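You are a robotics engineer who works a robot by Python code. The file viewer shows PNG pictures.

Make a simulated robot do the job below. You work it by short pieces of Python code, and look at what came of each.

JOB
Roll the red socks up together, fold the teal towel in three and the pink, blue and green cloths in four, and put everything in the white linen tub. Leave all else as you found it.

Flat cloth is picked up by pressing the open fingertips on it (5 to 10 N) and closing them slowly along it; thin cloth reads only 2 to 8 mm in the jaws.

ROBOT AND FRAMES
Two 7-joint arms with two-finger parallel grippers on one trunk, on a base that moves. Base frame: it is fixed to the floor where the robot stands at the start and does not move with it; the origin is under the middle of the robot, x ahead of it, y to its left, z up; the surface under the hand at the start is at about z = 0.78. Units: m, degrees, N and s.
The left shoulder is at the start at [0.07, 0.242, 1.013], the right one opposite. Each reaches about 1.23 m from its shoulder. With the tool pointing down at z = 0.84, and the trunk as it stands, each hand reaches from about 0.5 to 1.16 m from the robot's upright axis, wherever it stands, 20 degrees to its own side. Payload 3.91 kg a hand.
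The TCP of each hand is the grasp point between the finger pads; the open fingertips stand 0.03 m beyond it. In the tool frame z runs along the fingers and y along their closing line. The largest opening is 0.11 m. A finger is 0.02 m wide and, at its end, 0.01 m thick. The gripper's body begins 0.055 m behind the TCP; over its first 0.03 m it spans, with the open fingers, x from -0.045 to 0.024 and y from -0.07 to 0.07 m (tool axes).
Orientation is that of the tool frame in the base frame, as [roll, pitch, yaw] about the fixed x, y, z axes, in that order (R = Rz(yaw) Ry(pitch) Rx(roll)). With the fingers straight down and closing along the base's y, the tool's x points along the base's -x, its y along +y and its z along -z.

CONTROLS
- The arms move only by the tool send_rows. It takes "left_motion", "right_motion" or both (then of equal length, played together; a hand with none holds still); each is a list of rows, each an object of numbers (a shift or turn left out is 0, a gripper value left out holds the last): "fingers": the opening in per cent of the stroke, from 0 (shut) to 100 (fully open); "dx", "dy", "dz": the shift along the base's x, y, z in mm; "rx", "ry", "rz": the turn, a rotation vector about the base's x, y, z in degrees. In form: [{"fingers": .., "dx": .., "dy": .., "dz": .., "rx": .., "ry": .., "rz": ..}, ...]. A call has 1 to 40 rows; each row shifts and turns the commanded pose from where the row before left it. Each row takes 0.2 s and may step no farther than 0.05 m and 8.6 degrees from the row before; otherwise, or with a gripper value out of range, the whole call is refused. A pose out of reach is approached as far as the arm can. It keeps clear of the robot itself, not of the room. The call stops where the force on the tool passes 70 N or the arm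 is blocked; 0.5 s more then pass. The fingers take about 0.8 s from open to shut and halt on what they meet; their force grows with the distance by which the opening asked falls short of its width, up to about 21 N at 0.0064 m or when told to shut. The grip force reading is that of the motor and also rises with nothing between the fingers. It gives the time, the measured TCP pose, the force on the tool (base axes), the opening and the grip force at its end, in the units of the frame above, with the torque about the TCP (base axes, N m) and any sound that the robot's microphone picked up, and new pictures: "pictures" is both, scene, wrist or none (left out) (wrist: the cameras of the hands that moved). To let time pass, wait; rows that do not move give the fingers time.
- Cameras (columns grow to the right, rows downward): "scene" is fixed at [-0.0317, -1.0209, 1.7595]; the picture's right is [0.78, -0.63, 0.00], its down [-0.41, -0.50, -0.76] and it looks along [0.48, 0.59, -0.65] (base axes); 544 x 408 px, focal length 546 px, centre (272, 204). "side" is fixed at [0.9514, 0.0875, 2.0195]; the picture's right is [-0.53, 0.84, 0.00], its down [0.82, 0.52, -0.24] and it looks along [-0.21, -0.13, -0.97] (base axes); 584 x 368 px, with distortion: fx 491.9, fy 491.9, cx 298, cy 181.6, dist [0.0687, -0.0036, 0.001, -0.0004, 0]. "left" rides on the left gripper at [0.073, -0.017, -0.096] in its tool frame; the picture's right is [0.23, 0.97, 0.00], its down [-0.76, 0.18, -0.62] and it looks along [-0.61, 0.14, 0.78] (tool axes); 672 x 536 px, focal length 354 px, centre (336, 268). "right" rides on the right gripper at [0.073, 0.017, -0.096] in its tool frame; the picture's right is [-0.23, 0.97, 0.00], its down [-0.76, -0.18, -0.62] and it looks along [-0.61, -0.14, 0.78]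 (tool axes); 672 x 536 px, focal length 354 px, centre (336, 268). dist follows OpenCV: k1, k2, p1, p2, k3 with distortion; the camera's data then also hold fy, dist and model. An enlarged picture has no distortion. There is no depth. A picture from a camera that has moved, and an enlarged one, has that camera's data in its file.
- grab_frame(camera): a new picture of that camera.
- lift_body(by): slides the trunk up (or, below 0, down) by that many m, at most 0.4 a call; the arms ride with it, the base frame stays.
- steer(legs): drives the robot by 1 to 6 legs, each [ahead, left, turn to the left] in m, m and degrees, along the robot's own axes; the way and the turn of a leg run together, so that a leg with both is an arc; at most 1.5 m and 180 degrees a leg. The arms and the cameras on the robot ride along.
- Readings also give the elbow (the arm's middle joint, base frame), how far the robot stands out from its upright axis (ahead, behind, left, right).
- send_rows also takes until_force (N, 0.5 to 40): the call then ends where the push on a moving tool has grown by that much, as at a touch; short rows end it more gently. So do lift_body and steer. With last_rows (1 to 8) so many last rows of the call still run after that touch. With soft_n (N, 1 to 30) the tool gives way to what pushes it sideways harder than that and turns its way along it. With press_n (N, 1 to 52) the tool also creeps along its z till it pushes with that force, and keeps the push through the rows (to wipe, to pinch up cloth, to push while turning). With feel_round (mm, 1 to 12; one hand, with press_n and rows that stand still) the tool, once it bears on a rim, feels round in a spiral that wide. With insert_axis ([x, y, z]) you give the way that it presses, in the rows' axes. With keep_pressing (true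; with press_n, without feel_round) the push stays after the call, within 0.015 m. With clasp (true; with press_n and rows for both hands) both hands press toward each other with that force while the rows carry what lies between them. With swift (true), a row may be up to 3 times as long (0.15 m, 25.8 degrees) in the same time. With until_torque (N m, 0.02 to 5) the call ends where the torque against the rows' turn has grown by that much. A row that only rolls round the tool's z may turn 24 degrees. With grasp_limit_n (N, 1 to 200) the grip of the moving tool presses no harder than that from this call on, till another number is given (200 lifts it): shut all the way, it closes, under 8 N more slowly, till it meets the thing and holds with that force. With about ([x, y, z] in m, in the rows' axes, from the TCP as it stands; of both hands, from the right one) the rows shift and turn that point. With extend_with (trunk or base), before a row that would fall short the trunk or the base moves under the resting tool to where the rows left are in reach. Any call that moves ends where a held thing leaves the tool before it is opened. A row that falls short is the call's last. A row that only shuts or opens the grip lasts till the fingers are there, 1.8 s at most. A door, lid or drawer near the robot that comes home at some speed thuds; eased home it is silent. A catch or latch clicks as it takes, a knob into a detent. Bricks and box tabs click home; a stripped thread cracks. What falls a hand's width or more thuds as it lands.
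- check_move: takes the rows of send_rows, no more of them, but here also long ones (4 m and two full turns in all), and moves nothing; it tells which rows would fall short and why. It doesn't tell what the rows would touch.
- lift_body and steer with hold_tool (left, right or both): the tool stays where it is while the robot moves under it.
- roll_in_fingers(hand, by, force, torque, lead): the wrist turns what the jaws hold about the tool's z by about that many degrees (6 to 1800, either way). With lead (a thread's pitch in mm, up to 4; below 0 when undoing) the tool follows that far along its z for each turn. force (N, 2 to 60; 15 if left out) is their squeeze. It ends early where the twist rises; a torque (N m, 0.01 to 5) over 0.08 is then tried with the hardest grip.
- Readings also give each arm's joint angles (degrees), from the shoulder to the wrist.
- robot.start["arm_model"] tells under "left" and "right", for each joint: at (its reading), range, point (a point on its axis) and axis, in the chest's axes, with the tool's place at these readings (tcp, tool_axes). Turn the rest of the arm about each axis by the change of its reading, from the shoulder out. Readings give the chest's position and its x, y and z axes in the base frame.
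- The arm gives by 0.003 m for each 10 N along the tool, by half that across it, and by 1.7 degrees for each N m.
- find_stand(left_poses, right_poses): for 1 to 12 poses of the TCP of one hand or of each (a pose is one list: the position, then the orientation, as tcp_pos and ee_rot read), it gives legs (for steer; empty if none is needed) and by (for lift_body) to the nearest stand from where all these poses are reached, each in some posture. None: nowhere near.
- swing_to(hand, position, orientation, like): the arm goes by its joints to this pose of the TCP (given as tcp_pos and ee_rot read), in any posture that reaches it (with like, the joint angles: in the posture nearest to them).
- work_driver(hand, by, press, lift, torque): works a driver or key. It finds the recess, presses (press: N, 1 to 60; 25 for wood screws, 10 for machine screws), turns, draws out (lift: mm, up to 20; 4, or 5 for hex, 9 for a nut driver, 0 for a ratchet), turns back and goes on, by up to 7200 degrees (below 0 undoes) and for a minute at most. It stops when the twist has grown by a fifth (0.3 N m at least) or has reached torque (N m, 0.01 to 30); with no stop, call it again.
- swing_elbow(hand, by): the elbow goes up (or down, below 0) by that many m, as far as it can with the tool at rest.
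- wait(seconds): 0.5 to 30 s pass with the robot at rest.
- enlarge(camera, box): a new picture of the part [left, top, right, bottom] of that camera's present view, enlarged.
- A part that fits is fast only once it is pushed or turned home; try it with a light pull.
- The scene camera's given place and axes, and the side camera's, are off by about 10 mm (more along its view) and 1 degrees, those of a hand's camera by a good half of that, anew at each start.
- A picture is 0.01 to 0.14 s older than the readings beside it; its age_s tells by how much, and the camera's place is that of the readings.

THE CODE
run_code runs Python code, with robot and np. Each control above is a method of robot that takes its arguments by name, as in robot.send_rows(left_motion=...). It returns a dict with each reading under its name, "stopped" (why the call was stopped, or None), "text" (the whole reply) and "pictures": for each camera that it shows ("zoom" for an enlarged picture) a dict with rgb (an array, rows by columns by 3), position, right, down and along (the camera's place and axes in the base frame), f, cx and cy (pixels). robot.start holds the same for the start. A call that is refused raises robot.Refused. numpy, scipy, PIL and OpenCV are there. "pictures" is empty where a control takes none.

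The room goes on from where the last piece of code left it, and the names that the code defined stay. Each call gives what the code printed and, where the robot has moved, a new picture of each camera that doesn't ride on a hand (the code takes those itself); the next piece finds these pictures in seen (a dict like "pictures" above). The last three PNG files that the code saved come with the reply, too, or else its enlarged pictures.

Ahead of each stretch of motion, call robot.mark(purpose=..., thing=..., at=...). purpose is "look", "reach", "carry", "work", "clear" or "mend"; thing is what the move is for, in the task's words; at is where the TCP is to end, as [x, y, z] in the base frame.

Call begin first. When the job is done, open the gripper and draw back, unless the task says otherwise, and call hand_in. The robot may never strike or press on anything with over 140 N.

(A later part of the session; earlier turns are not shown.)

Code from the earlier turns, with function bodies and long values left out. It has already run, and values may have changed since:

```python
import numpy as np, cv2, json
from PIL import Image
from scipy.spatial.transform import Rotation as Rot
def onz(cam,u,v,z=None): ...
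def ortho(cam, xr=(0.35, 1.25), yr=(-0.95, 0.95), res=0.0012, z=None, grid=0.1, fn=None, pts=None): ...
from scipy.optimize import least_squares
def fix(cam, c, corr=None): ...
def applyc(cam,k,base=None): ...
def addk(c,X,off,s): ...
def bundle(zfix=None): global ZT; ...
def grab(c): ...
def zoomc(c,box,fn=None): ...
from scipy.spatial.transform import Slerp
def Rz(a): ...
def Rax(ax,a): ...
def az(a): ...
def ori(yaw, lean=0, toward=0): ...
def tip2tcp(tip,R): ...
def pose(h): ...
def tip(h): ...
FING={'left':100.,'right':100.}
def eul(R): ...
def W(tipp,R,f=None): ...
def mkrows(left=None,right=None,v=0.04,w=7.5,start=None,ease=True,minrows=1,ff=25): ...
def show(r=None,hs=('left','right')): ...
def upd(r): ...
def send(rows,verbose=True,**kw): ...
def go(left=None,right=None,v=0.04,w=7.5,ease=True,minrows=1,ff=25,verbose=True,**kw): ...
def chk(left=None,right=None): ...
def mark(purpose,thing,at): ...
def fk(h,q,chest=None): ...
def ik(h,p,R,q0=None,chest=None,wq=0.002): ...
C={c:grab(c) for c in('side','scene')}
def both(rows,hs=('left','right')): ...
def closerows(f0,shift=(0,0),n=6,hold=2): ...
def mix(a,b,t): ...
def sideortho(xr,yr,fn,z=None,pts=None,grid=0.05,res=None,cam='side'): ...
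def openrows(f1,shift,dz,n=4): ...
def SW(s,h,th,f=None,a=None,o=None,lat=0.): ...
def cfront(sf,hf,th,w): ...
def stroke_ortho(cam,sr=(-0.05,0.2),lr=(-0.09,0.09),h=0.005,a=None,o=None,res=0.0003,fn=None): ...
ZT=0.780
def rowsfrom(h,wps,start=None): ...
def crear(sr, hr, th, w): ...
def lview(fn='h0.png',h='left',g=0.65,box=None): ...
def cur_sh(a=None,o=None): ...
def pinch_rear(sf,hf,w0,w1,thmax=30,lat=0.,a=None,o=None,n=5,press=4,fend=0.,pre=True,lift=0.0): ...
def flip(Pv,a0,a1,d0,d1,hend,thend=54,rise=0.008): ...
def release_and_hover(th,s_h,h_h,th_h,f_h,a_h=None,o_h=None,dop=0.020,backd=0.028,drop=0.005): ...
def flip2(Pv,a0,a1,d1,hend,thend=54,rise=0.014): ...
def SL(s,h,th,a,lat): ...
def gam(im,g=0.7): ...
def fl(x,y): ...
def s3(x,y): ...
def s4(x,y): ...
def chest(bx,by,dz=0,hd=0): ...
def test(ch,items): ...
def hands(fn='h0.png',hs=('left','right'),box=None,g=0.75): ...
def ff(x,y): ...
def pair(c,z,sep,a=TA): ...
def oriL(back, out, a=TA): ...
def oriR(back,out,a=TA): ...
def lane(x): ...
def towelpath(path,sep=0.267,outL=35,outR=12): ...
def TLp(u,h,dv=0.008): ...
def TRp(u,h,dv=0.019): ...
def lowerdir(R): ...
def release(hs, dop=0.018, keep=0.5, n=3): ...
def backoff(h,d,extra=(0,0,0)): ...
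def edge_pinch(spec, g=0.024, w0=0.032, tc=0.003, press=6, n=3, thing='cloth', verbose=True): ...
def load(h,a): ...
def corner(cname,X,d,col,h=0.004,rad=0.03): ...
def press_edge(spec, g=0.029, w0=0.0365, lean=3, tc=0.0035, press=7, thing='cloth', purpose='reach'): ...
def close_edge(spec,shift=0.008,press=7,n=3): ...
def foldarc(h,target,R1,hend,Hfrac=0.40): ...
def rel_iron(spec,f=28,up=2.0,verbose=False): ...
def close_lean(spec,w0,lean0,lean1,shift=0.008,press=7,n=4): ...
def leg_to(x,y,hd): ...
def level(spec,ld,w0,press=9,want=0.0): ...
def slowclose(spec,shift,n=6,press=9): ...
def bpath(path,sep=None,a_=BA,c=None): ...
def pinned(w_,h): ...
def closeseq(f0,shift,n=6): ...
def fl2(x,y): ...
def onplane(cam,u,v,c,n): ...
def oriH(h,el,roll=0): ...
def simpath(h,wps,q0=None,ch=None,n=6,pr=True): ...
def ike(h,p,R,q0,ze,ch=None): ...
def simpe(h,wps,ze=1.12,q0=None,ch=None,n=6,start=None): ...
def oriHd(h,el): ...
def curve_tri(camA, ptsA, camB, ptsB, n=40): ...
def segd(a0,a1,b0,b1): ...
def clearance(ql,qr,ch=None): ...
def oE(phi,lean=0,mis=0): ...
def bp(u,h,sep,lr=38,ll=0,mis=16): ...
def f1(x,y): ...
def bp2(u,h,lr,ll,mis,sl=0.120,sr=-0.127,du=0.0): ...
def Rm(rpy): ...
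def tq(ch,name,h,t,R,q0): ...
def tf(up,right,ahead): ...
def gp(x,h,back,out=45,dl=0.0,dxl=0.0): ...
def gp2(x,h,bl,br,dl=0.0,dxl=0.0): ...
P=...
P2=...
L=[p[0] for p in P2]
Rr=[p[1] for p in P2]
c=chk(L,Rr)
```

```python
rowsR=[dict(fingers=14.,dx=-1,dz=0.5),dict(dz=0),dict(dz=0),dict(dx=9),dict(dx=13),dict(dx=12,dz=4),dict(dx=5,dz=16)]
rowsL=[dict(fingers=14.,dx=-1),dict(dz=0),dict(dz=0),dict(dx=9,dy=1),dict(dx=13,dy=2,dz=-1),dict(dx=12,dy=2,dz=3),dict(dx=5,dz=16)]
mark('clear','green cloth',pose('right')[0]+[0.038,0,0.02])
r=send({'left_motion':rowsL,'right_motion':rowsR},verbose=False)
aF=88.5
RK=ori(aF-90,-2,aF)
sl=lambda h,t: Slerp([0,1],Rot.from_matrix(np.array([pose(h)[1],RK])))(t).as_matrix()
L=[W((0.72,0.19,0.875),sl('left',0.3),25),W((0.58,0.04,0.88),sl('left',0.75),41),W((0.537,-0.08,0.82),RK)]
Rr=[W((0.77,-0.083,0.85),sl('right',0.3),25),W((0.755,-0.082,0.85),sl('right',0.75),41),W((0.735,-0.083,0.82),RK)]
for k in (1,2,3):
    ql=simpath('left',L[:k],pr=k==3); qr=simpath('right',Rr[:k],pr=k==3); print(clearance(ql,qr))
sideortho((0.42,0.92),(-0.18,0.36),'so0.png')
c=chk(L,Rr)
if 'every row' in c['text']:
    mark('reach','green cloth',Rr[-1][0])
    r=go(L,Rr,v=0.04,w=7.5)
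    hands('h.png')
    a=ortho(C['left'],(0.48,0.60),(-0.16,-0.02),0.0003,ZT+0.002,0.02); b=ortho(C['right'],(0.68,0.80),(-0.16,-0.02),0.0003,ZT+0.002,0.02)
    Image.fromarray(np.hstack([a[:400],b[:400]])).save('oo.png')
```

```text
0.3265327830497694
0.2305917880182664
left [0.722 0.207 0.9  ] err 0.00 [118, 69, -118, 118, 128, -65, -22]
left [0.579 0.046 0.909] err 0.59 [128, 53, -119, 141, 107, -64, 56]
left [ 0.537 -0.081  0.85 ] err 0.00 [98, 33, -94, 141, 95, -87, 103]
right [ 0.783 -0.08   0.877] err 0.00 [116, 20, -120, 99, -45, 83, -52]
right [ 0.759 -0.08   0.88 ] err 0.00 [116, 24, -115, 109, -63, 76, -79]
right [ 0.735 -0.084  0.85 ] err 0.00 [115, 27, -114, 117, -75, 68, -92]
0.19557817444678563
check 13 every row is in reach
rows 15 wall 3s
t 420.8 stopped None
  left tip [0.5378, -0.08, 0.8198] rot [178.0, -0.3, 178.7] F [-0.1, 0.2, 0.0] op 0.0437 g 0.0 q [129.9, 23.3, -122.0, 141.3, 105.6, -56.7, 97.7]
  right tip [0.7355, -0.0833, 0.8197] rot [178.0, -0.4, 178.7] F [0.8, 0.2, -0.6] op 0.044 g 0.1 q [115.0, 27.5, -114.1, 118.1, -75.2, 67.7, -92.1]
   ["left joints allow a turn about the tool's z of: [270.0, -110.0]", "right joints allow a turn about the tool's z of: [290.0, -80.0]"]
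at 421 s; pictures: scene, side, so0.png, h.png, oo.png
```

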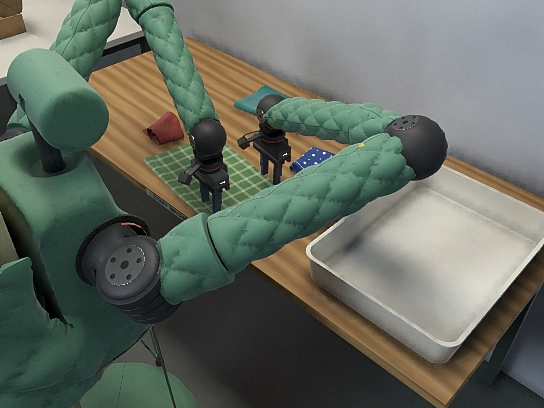

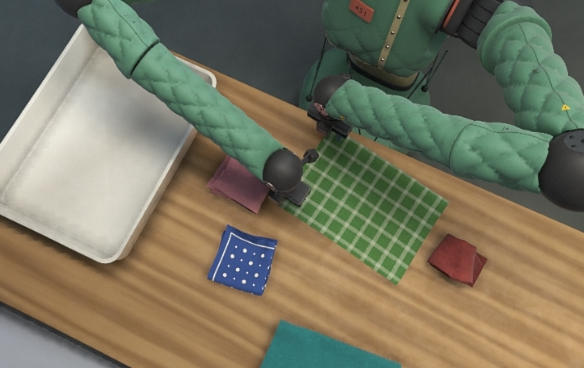

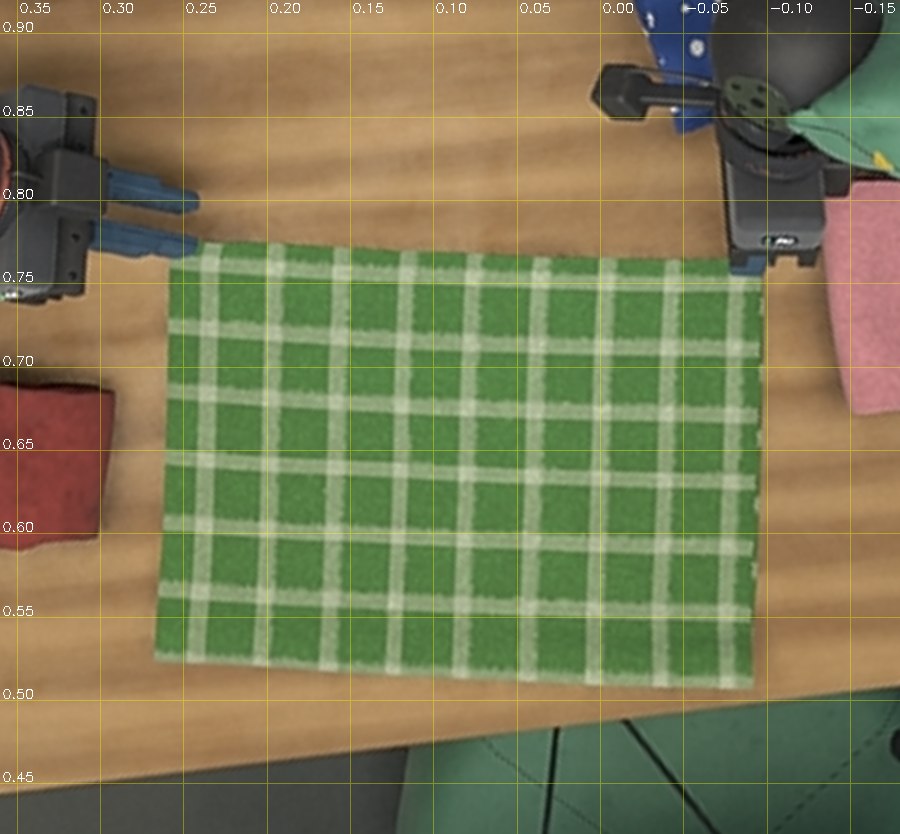

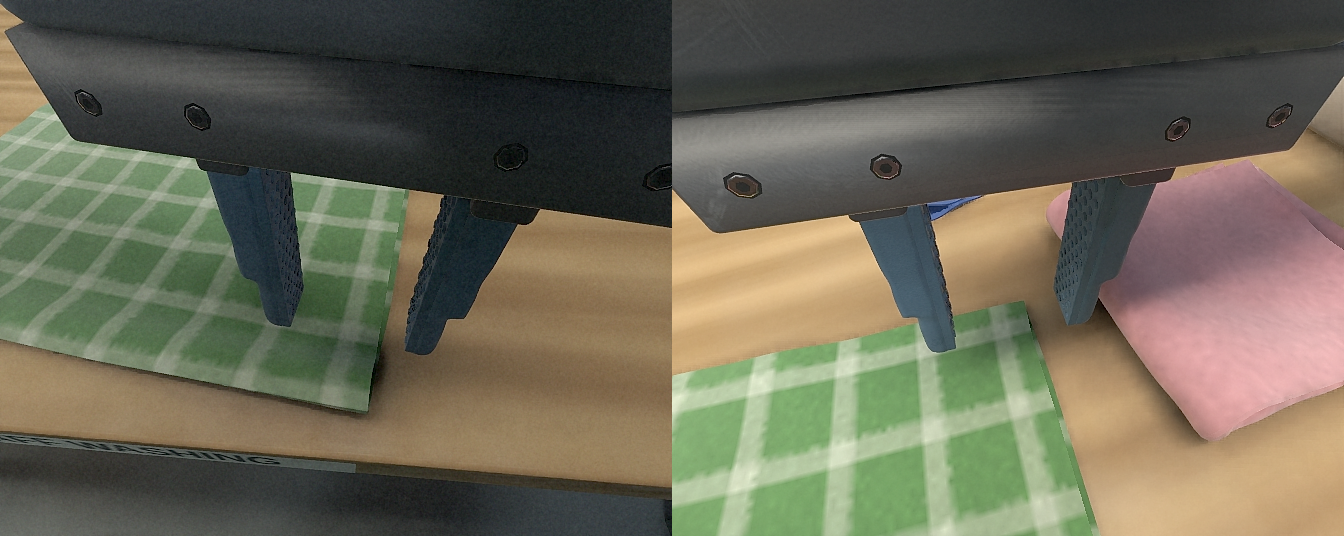

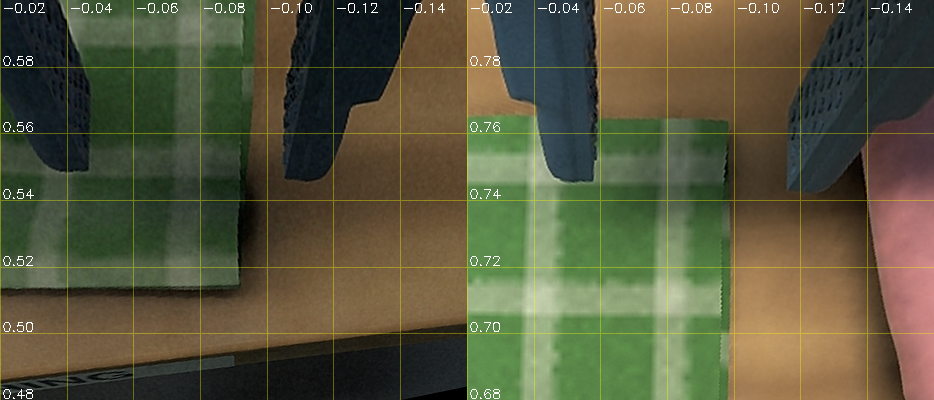

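```python
mark('reach','green cloth',pose('right')[0])
r=upd(robot.steer(legs=[leg_to(0.02,-0.125,3.4)],hold_tool='both')); show(r); print(r['robot x, y, heading'])
spec={'left':((0.539,-0.0925),aF,aF-90,0),'right':((0.734,-0.098),aF,aF-90,0)}
ld=press_edge(spec,g=0.033,w0=0.044,lean=2.5,tc=0.004,press=9,thing='green cloth')
hands('h.png',box=[130,60,530,380])
```

```text
t 423.3 stopped None
  left tip [0.5401, -0.0804, 0.8191] rot [177.9, -0.3, 178.6] F [0.0, 0.4, 0.0] op 0.0437 g 0.0 q [127.1, 23.3, -123.0, 131.0, 107.9, -59.4, 87.7]
  right tip [0.737, -0.083, 0.8189] rot [178.0, -0.4, 178.7] F [0.5, 0.3, -0.2] op 0.044 g 0.0 q [112.6, 27.5, -114.1, 107.7, -73.8, 70.0, -101.9]
[0.0237, -0.1193, 3.3]
loads {'left': -0.0233, 'right': -0.0094} {'left': (np.float64(0.7813), [-0.3, 0.5, 12.4]), 'right': (np.float64(0.7813), [2.1, 0.2, 8.7])}
at 426 s; pictures: scene, side, h.png
```

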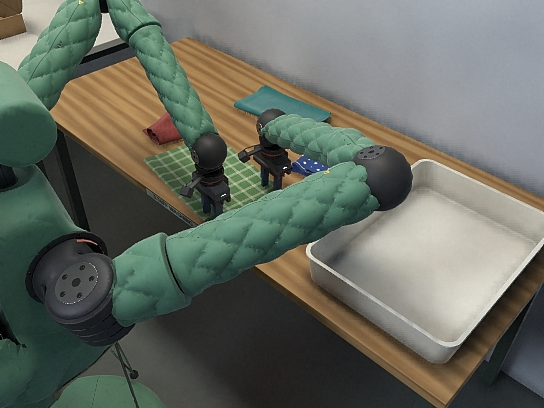

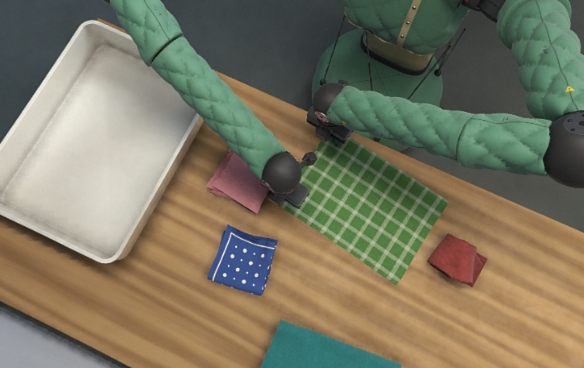

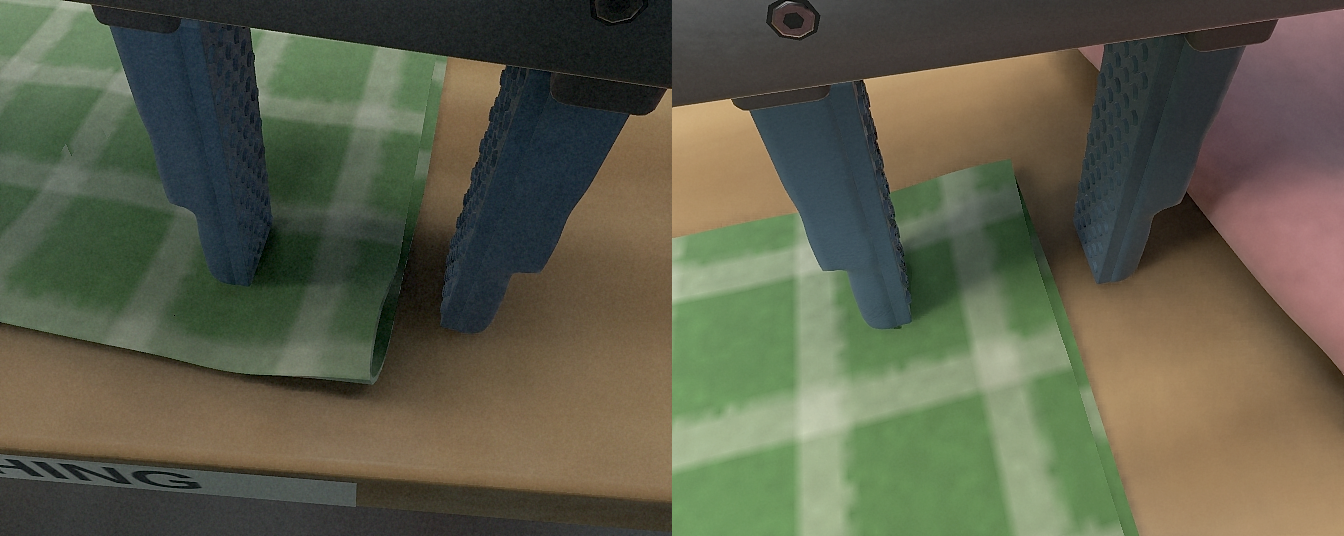

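```python
rows={h+'_motion':closeseq(FING[h],0.018*az(aF),7) for h in spec}
rv=0.3*np.cross([0,0,1],az(aF))
for k in range(2): rows['left_motion'][k].update(rx=float(rv[0]),ry=float(rv[1]))
r=send(rows,press_n=8)
r=send(both([dict(dz=4.,fingers=0.),dict(dz=1.,fingers=0.),dict(fingers=0.)]))
hands('h.png',box=[130,60,530,380])
sideortho((0.42,0.92),(-0.18,0.36),'so.png');
```

```text
rows 11 wall 34s
t 432.7 stopped None
  left tip [0.5402, -0.0636, 0.7817] rot [177.9, 0.1, 178.5] F [0.3, 1.8, 8.6] op 0.0089 g 20.7 q [124.3, 24.0, -125.8, 132.0, 102.2, -57.7, 89.4]
  right tip [0.7348, -0.0686, 0.7819] rot [177.3, 0.1, 178.6] F [1.5, 0.0, 7.9] op 0.007 g 10.9 q [109.6, 26.2, -114.4, 107.5, -77.2, 67.7, -99.8]
   ["left joints allow a turn about the tool's z of: [260.0, -100.0]", "right joints allow a turn about the tool's z of: [290.0, -70.0]"]
rows 3 wall 4s
t 433.5 stopped None
  left tip [0.5394, -0.0627, 0.7845] rot [178.0, 0.0, 178.5] F [0.2, 0.1, 0.4] op 0.0089 g 21.2 q [124.6, 24.4, -125.5, 132.3, 102.5, -57.9, 89.3]
  right tip [0.7342, -0.0688, 0.7828] rot [177.3, -0.2, 178.6] F [0.5, 0.3, 0.0] op 0.0067 g 10.4 q [109.7, 26.2, -114.3, 107.6, -77.0, 67.9, -99.8]
   ["left joints allow a turn about the tool's z of: [260.0, -100.0]", "right joints allow a turn about the tool's z of: [290.0, -70.0]"]
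at 433 s; pictures: scene, side, h.png, so.png
```

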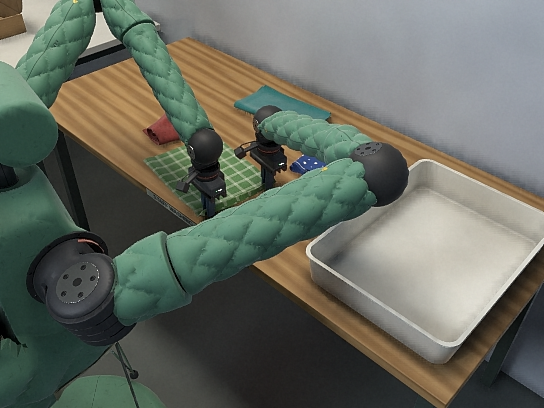

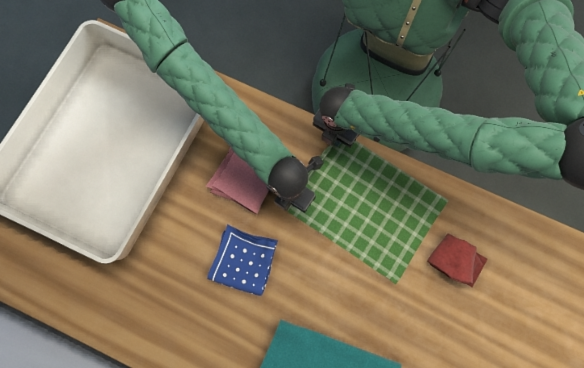

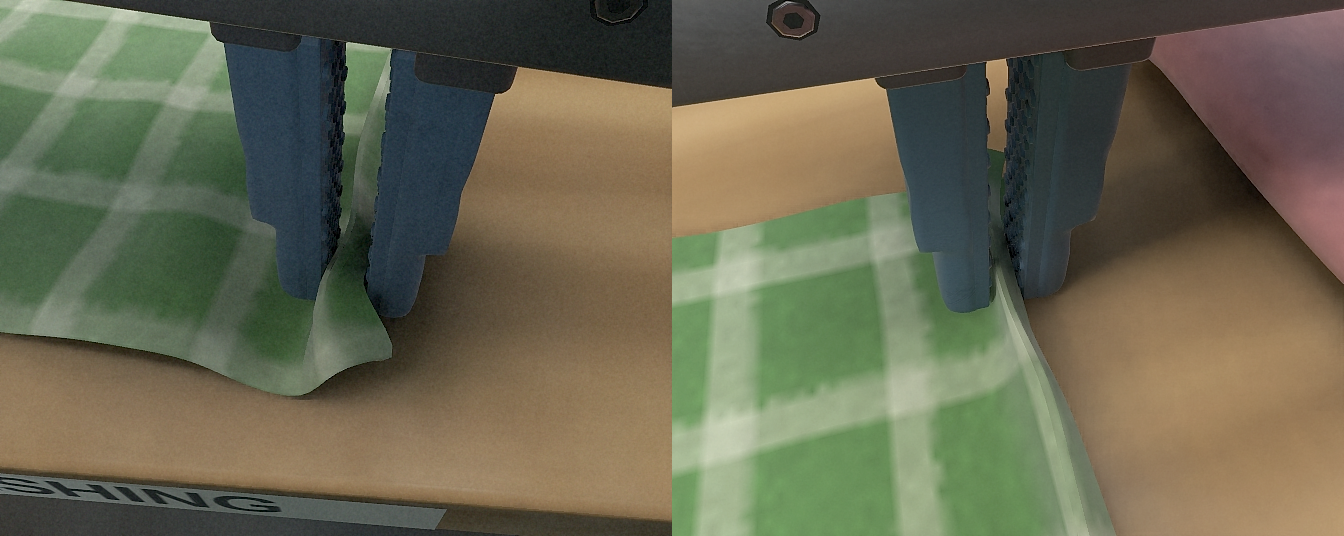

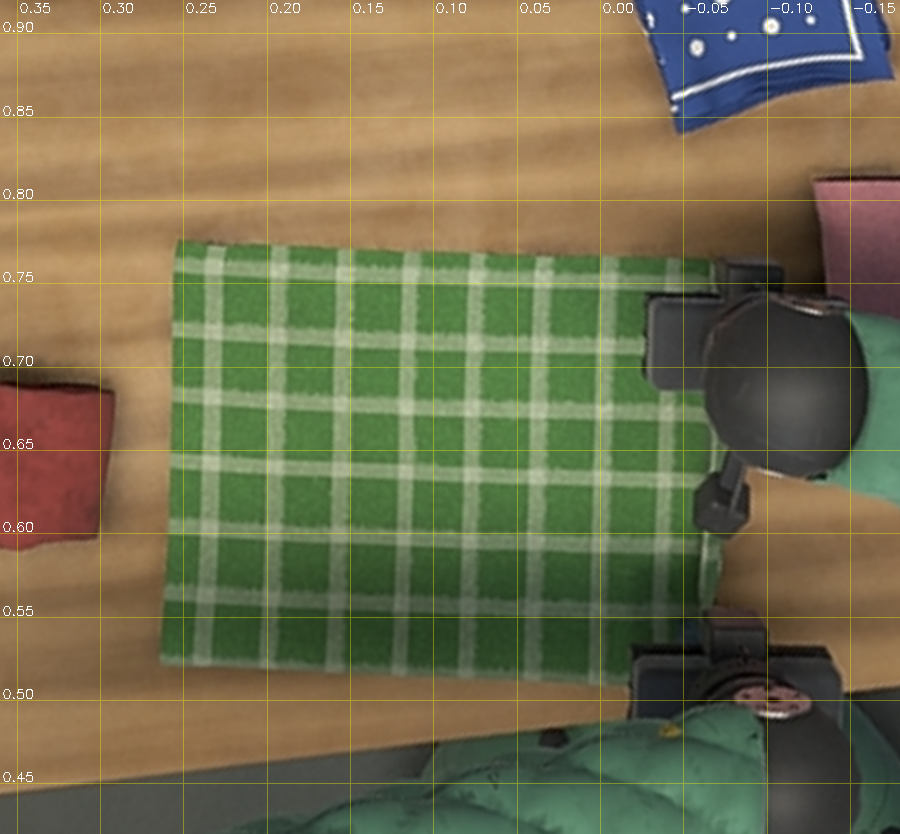

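```python
RV=ori(87.5-90)
ends={'left':np.array([0.551,0.225]),'right':np.array([0.7455,0.217])}
arcs={}
for h in ends:
    t0=tip(h); D=ends[h]-t0[:2]
    arcs[h]=[W((*(t0[:2]+k*D),ZT+hh),RV) for k,hh in ((0.13,0.045),(0.31,0.092),(0.50,0.116),(0.70,0.083),(0.87,0.042),(1.0,0.014))]
for k in (3,6):
    ql=simpath('left',arcs['left'][:k],pr=False,n=2); qr=simpath('right',arcs['right'][:k],pr=False,n=2); print(np.round(ql),np.round(qr),clearance(ql,qr))
c=chk(arcs['left'],arcs['right'])
if 'every row' in c['text']:
    mark('work','green cloth',arcs['right'][-1][0])
    r=go(arcs['left'],arcs['right'],v=0.02,w=6)
    hands('h.png')
    sideortho((0.42,0.92),(-0.08,0.42),'so.png');
```

```text
[ 135.   47. -127.  134.  111.  -70.   68.] [ 113.   11. -108.   93.  -67.   77.  -98.] 0.19016090835205657
[ 132.   63. -139.  134.   97.  -71.   56.] [ 105.   -5. -110.   78.  -70.   74.  -98.] 0.19078144256554624
check 9 every row is in reach
rows 20 wall 23s
t 438.0 stopped None
  left tip [0.5512, 0.2249, 0.7933] rot [-180.0, 0.0, 177.6] F [0.3, 0.1, -0.1] op 0.0085 g 20.7 q [118.8, 67.7, -121.6, 134.6, 93.8, -79.4, 57.8]
  right tip [0.7458, 0.2182, 0.7941] rot [-179.7, 0.1, 177.5] F [0.4, 0.1, -0.4] op 0.0067 g 9.5 q [106.0, -3.7, -109.4, 79.3, -70.4, 73.8, -96.5]
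   ["left joints allow a turn about the tool's z of: [220.0, -110.0]", "right joints allow a turn about the tool's z of: [230.0, -70.0]"]
at 438 s; pictures: scene, side, h.png, so.png
```

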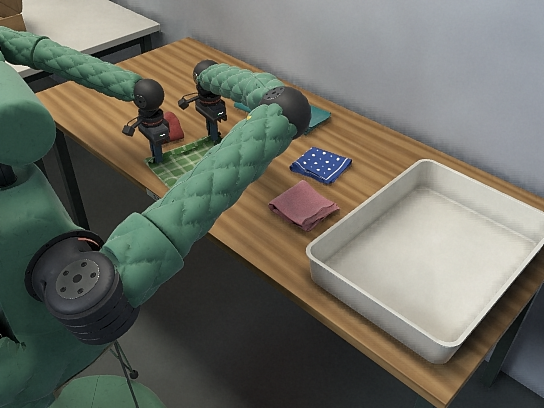

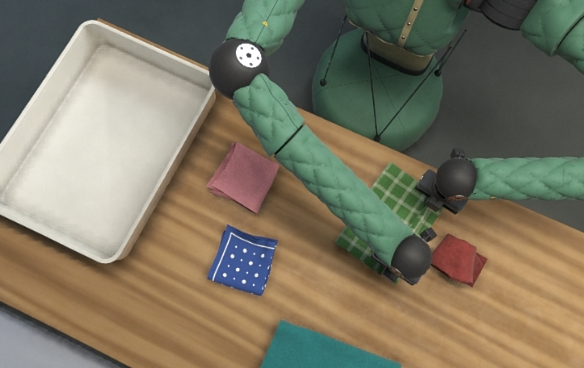

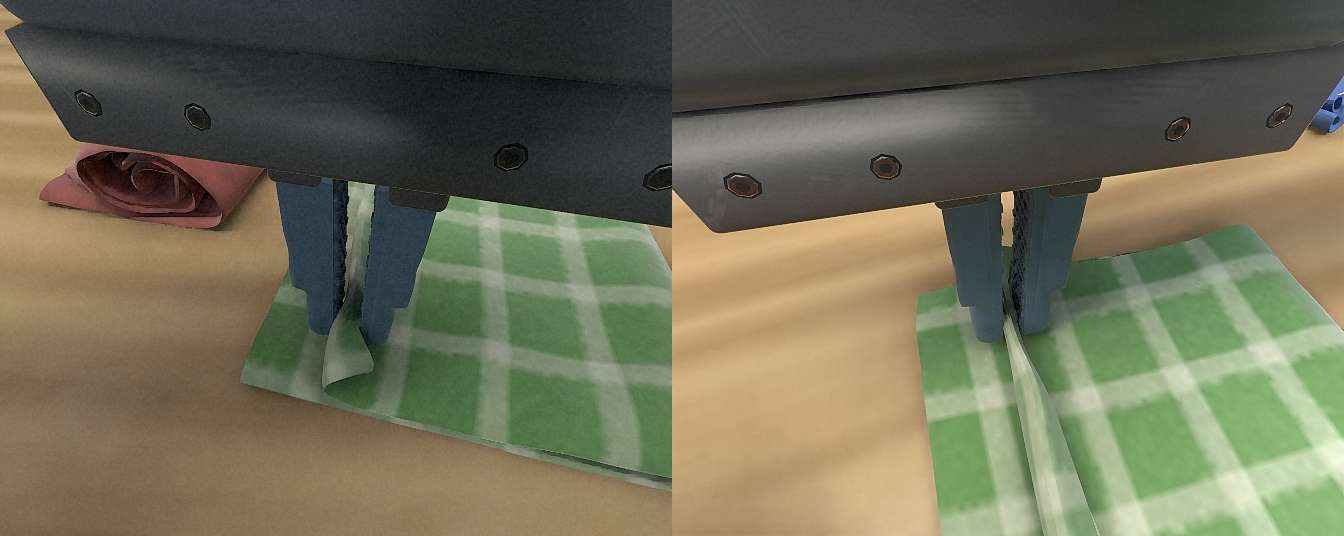

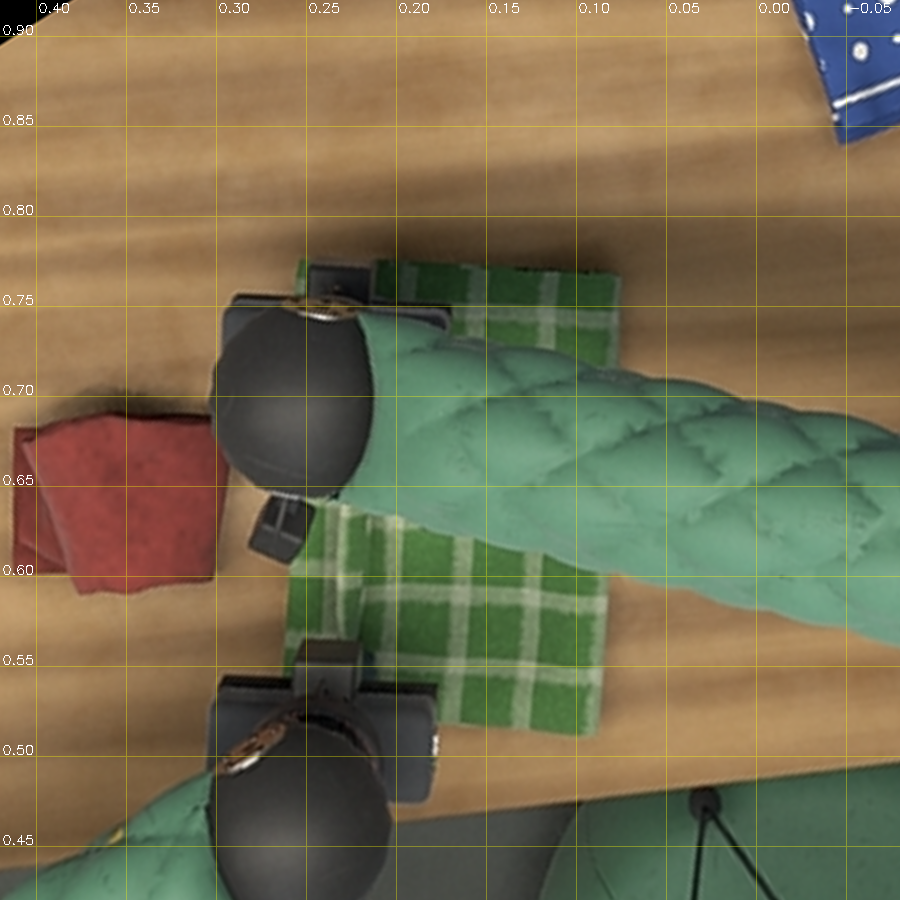

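```python
e=az(87.5)
seq=[(3,-3,20.),(6,-1.5,None),(9,0,None),(10,0,None),(10,0,None),(9,0,None),(6,1,None),(2,10,None),(0,22,None),(0,22,None)]
rows=[]
for d,dz_,f in seq:
    row=dict(dx=float(e[0]*d),dy=float(e[1]*d),dz=float(dz_))
    if f: row['fingers']=f
    rows.append(row)
mark('work','green cloth',pose('right')[0]+0.055*e)
r=send(both(rows))
hands('h.png')
sideortho((0.42,0.92),(-0.08,0.42),'so.png');
```

```text
rows 10 wall 10s
t 441.2 stopped None
  left tip [0.5527, 0.2798, 0.8443] rot [-180.0, -0.1, 177.6] F [0.1, 0.2, -0.3] op 0.0215 g 0.0 q [124.1, 73.8, -120.1, 132.3, 98.1, -86.1, 50.0]
  right tip [0.7476, 0.2725, 0.8454] rot [-179.6, 0.1, 177.5] F [0.4, 0.0, -0.4] op 0.0215 g 0.0 q [107.4, -9.0, -106.5, 71.3, -67.6, 78.2, -98.6]
   ["left joints allow a turn about the tool's z of: [220.0, -120.0]", "right joints allow a turn about the tool's z of: [200.0, -70.0]"]
at 441 s; pictures: scene, side, h.png, so.png
```

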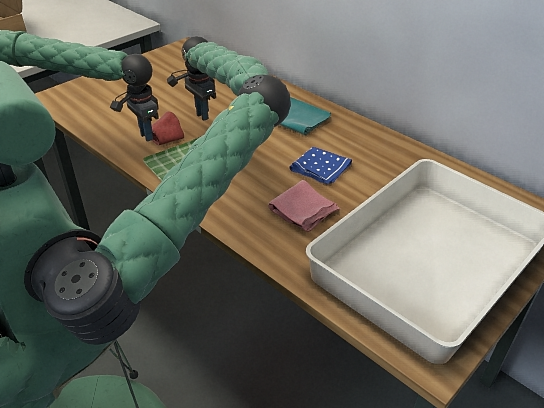

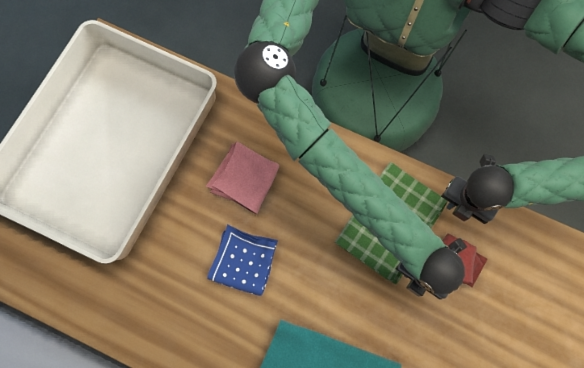

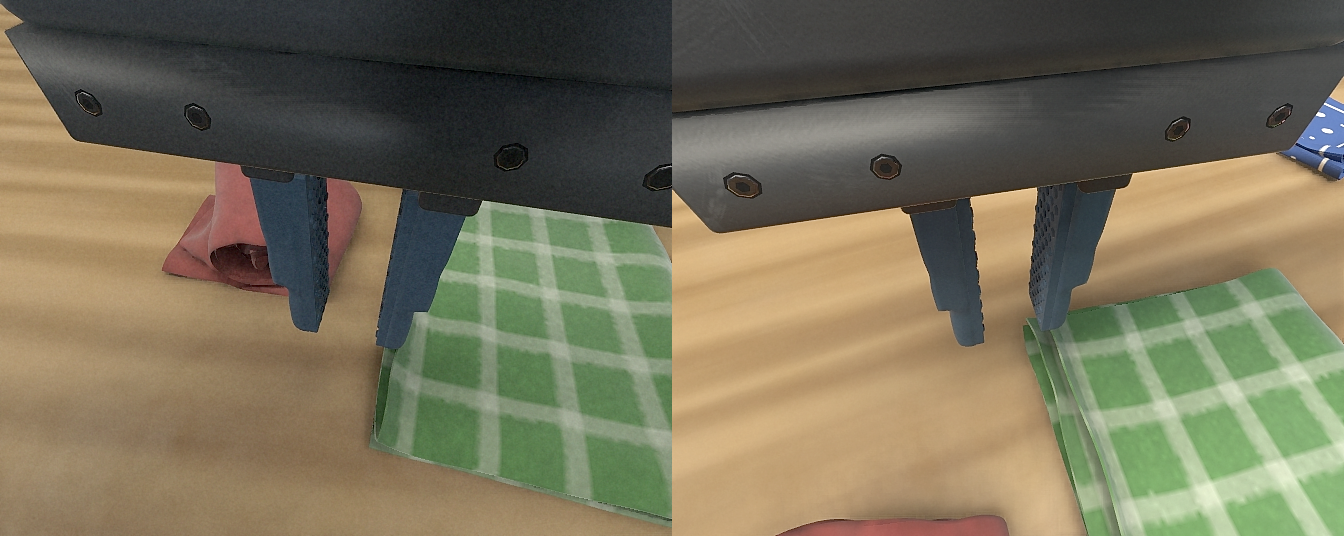

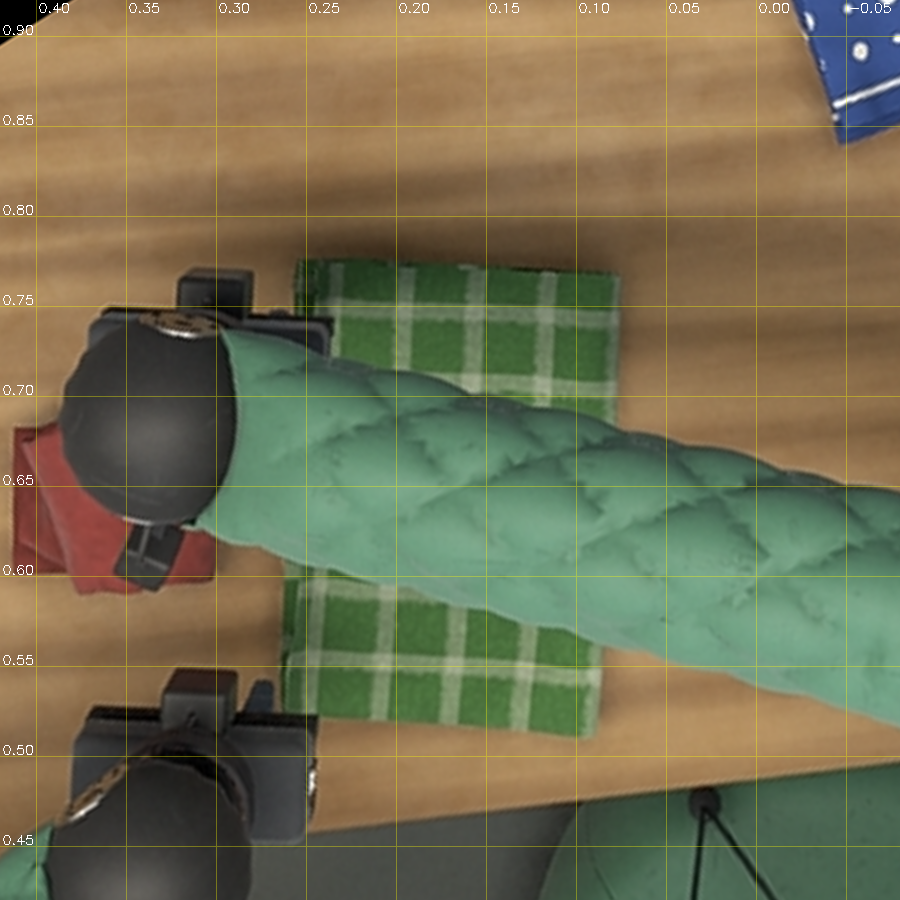

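```python
C['scenez']=zoomc('scene',[280,140,544,380]); Image.fromarray(gam(C['scenez']['rgb'],1.5)).resize((1088,816),Image.LANCZOS).save('scz.png')
cs=grab('side'); C['sidez']=zoomc('side',[0,10,410,268]); Image.fromarray(gam(C['sidez']['rgb'],1.5)).resize((1168,736),Image.LANCZOS).save('sdz.png')
print(C['scenez']['f'],C['sidez']['f'])
```

```text
928.8 713.8
at 441 s; pictures: scz.png, sdz.png
```

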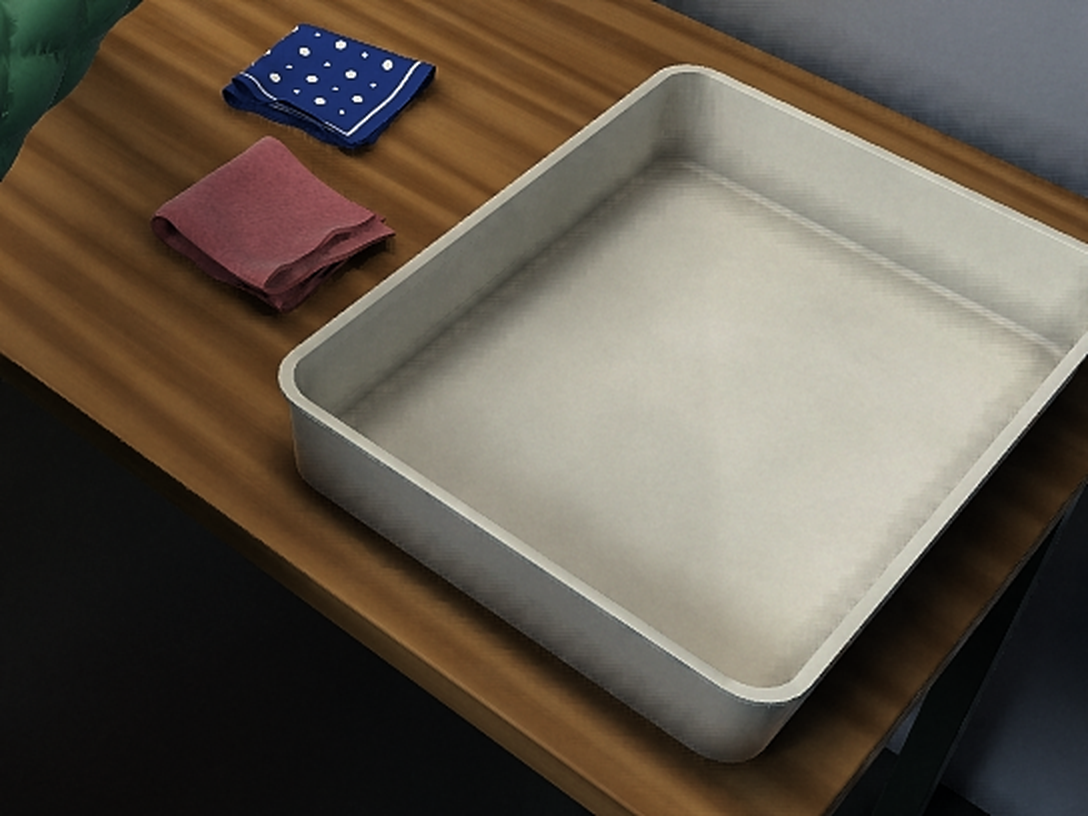

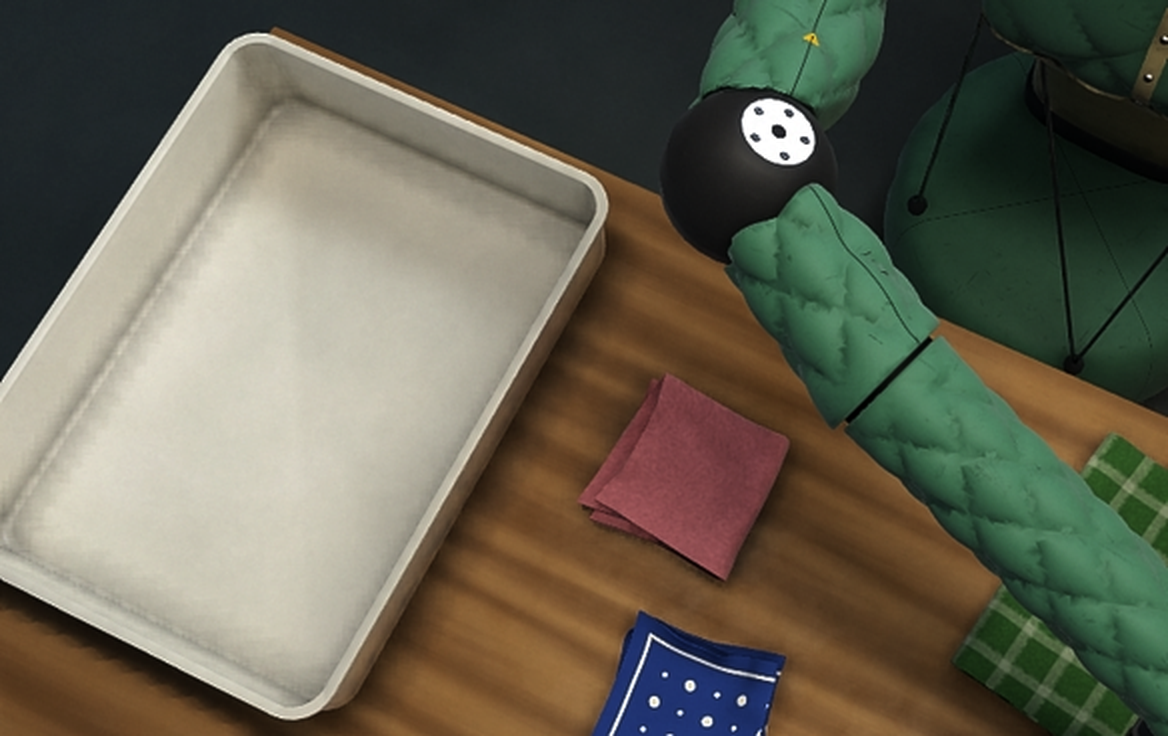

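```python
# rim centre-line points: (camera, side, px)
obs=[('scenez','L',(320,337)),('scenez','L',(480,214)),('scenez','L',(640,91)),('scenez','N',(330,424)),('scenez','N',(520,550)),('scenez','N',(710,677)),
('scenez','R',(830,652)),('scenez','R',(950,508)),('scenez','R',(1070,364)),('scenez','F',(750,91)),('scenez','F',(900,161)),('scenez','F',(1060,235)),
('sidez','L',(580,256)),('sidez','L',(470,444)),('sidez','L',(345,660)),('sidez','N',(310,53)),('sidez','N',(440,112)),('sidez','N',(560,166)),('sidez','R',(200,92)),('sidez','R',(110,228)),('sidez','R',(20,364)),('sidez','F',(40,592)),('sidez','F',(150,650)),('sidez','F',(250,703))]
def tres(p):
    cx,cy,th,a,b,zr=p; out=[]
    for cn,sd,(u,v) in obs:
        X=onz(C[cn],u/2,v/2,zr)-np.array([cx,cy,zr]); s=X@az(th); t=X@az(th+90)
        out.append({'L':t-b,'R':t+b,'F':s-a,'N':s+a}[sd])
    return np.array(out)*1000
o=least_squares(tres,[0.865,-0.56,6.5,0.25,0.19,0.89]); print(np.round(o.x,4),np.round(o.fun,1))
TUB=o.x
cx,cy,th,a,b,zr=TUB
def tub(s,t,h=0): return np.array([cx,cy,ZT+h])+s*az(th)+t*az(th+90)
for cn,pts in (('scenez',[(420,350),(560,240),(760,195),(1000,322)]),('sidez',[(200,210),(70,425),(400,140),(520,195)])):
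    for u,v in pts:
        X=onz(C[cn],u/2,v/2,ZT+0.006)-np.array([cx,cy,0]); print(cn,round(X@az(th),3),round(X@az(th+90),3))
```

```text
[ 0.8583 -0.5472  6.5905  0.2599  0.1898  0.8708] [-0.3  0.6  1.7 -1.  -0.3 -0.2 -2.3 -1.5 -0.6 -0.3  0.7  2.4  1.4 -1.
 -2.5  0.2  0.7  0.7  1.5  1.4  1.3 -2.4 -0.9  0.6]
scenez -0.09 0.181
scenez 0.089 0.179
scenez 0.253 0.094
scenez 0.246 -0.116
sidez -0.105 -0.182
sidez 0.125 -0.175
sidez -0.249 -0.05
sidez -0.248 0.08
at 441 s; pictures: none, as the robot has not moved
```

```python
aF=87.5; RK=ori(aF-90,-5,aF)
L=[W((0.547,0.19,0.85),ori(aF-90,-2,aF),41),W((0.541,0.098,0.825),RK)]
Rr=[W((0.743,0.18,0.85),ori(aF-90,-2,aF),41),W((0.739,0.089,0.825),RK)]
c=chk(L,Rr)
if 'every row' in c['text']:
    mark('reach','green cloth',Rr[-1][0])
    r=go(L,Rr,v=0.04,w=7.5)
    hands('h.png')
    a=ortho(C['left'],(0.48,0.60),(0.02,0.16),0.0003,ZT+0.007,0.02); b=ortho(C['right'],(0.68,0.80),(0.02,0.16),0.0003,ZT+0.007,0.02)
    Image.fromarray(np.hstack([a[:400],b[:400]])).save('oo.png')
    sideortho((0.42,0.92),(-0.03,0.47),'so.png');
```

```text
check 5 every row is in reach
rows 7 wall 2s
t 443.7 stopped None
  left tip [0.5408, 0.0977, 0.8256] rot [175.3, 0.3, 177.5] F [-0.1, 0.5, 0.1] op 0.0448 g 0.1 q [119.1, 50.1, -117.0, 136.9, 97.9, -78.8, 75.6]
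  right tip [0.7409, 0.0887, 0.8252] rot [174.9, 0.1, 177.6] F [0.4, 0.2, -0.4] op 0.0448 g 0.0 q [109.0, 12.2, -108.8, 95.9, -72.5, 69.0, -96.0]
   ["left joints allow a turn about the tool's z of: [240.0, -100.0]", "right joints allow a turn about the tool's z of: [300.0, -70.0]"]
at 444 s; pictures: scene, side, h.png, oo.png, so.png
```

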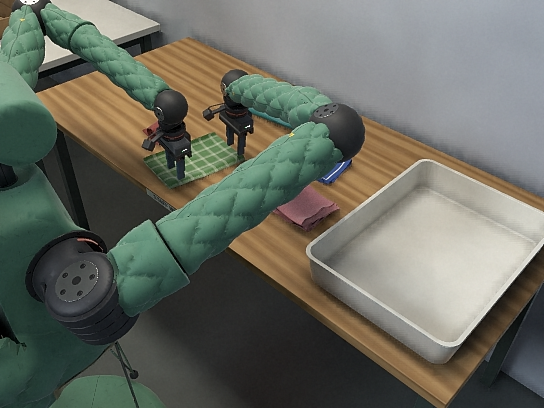

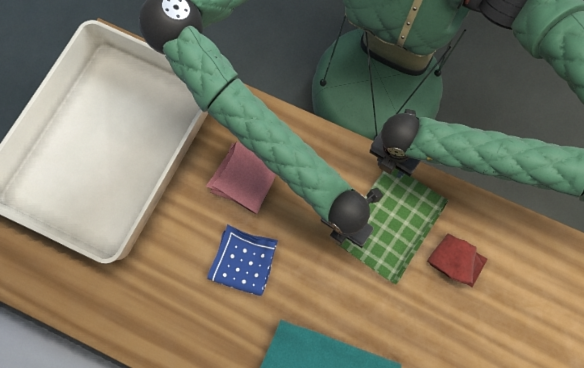

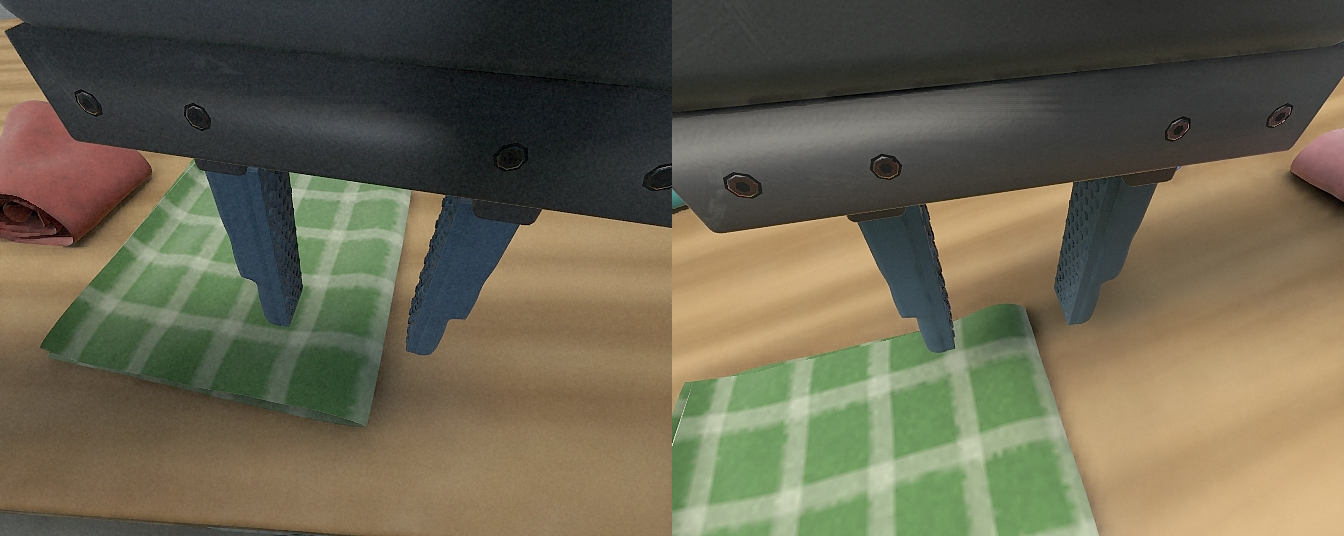

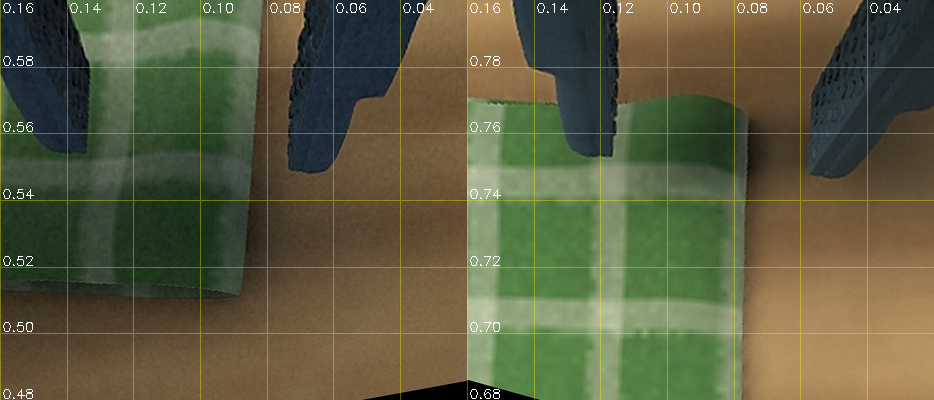

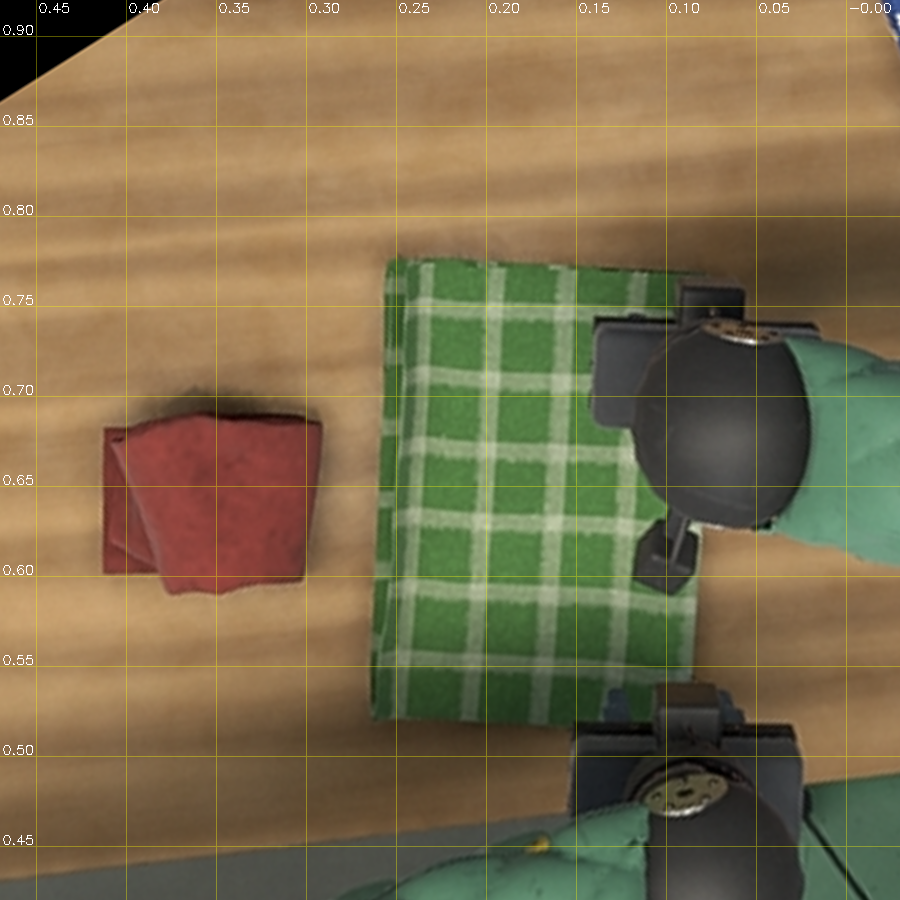

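```python
spec={'left':((0.541,0.086),aF,aF-90,0),'right':((0.740,0.0765),aF,aF-90,0)}
ld=press_edge(spec,g=0.033,w0=0.044,lean=5,tc=0.006,press=7,thing='green cloth')
if min(ld.values())>-0.02:
    r=send({h+'_motion':closeseq(FING[h],0.018*az(aF),6) for h in spec},press_n=6)
    r=send(both([dict(dz=4.,fingers=0.),dict(dz=2.,fingers=0.),dict(fingers=0.)]))
hands('h.png',box=[130,60,530,380])
```

```text
loads {'left': -0.0348, 'right': -0.0283} {'left': (np.float64(0.7829), [-0.1, 1.9, 10.3]), 'right': (np.float64(0.7827), [2.2, -1.6, 6.6])}
at 447 s; pictures: scene, side, h.png
```

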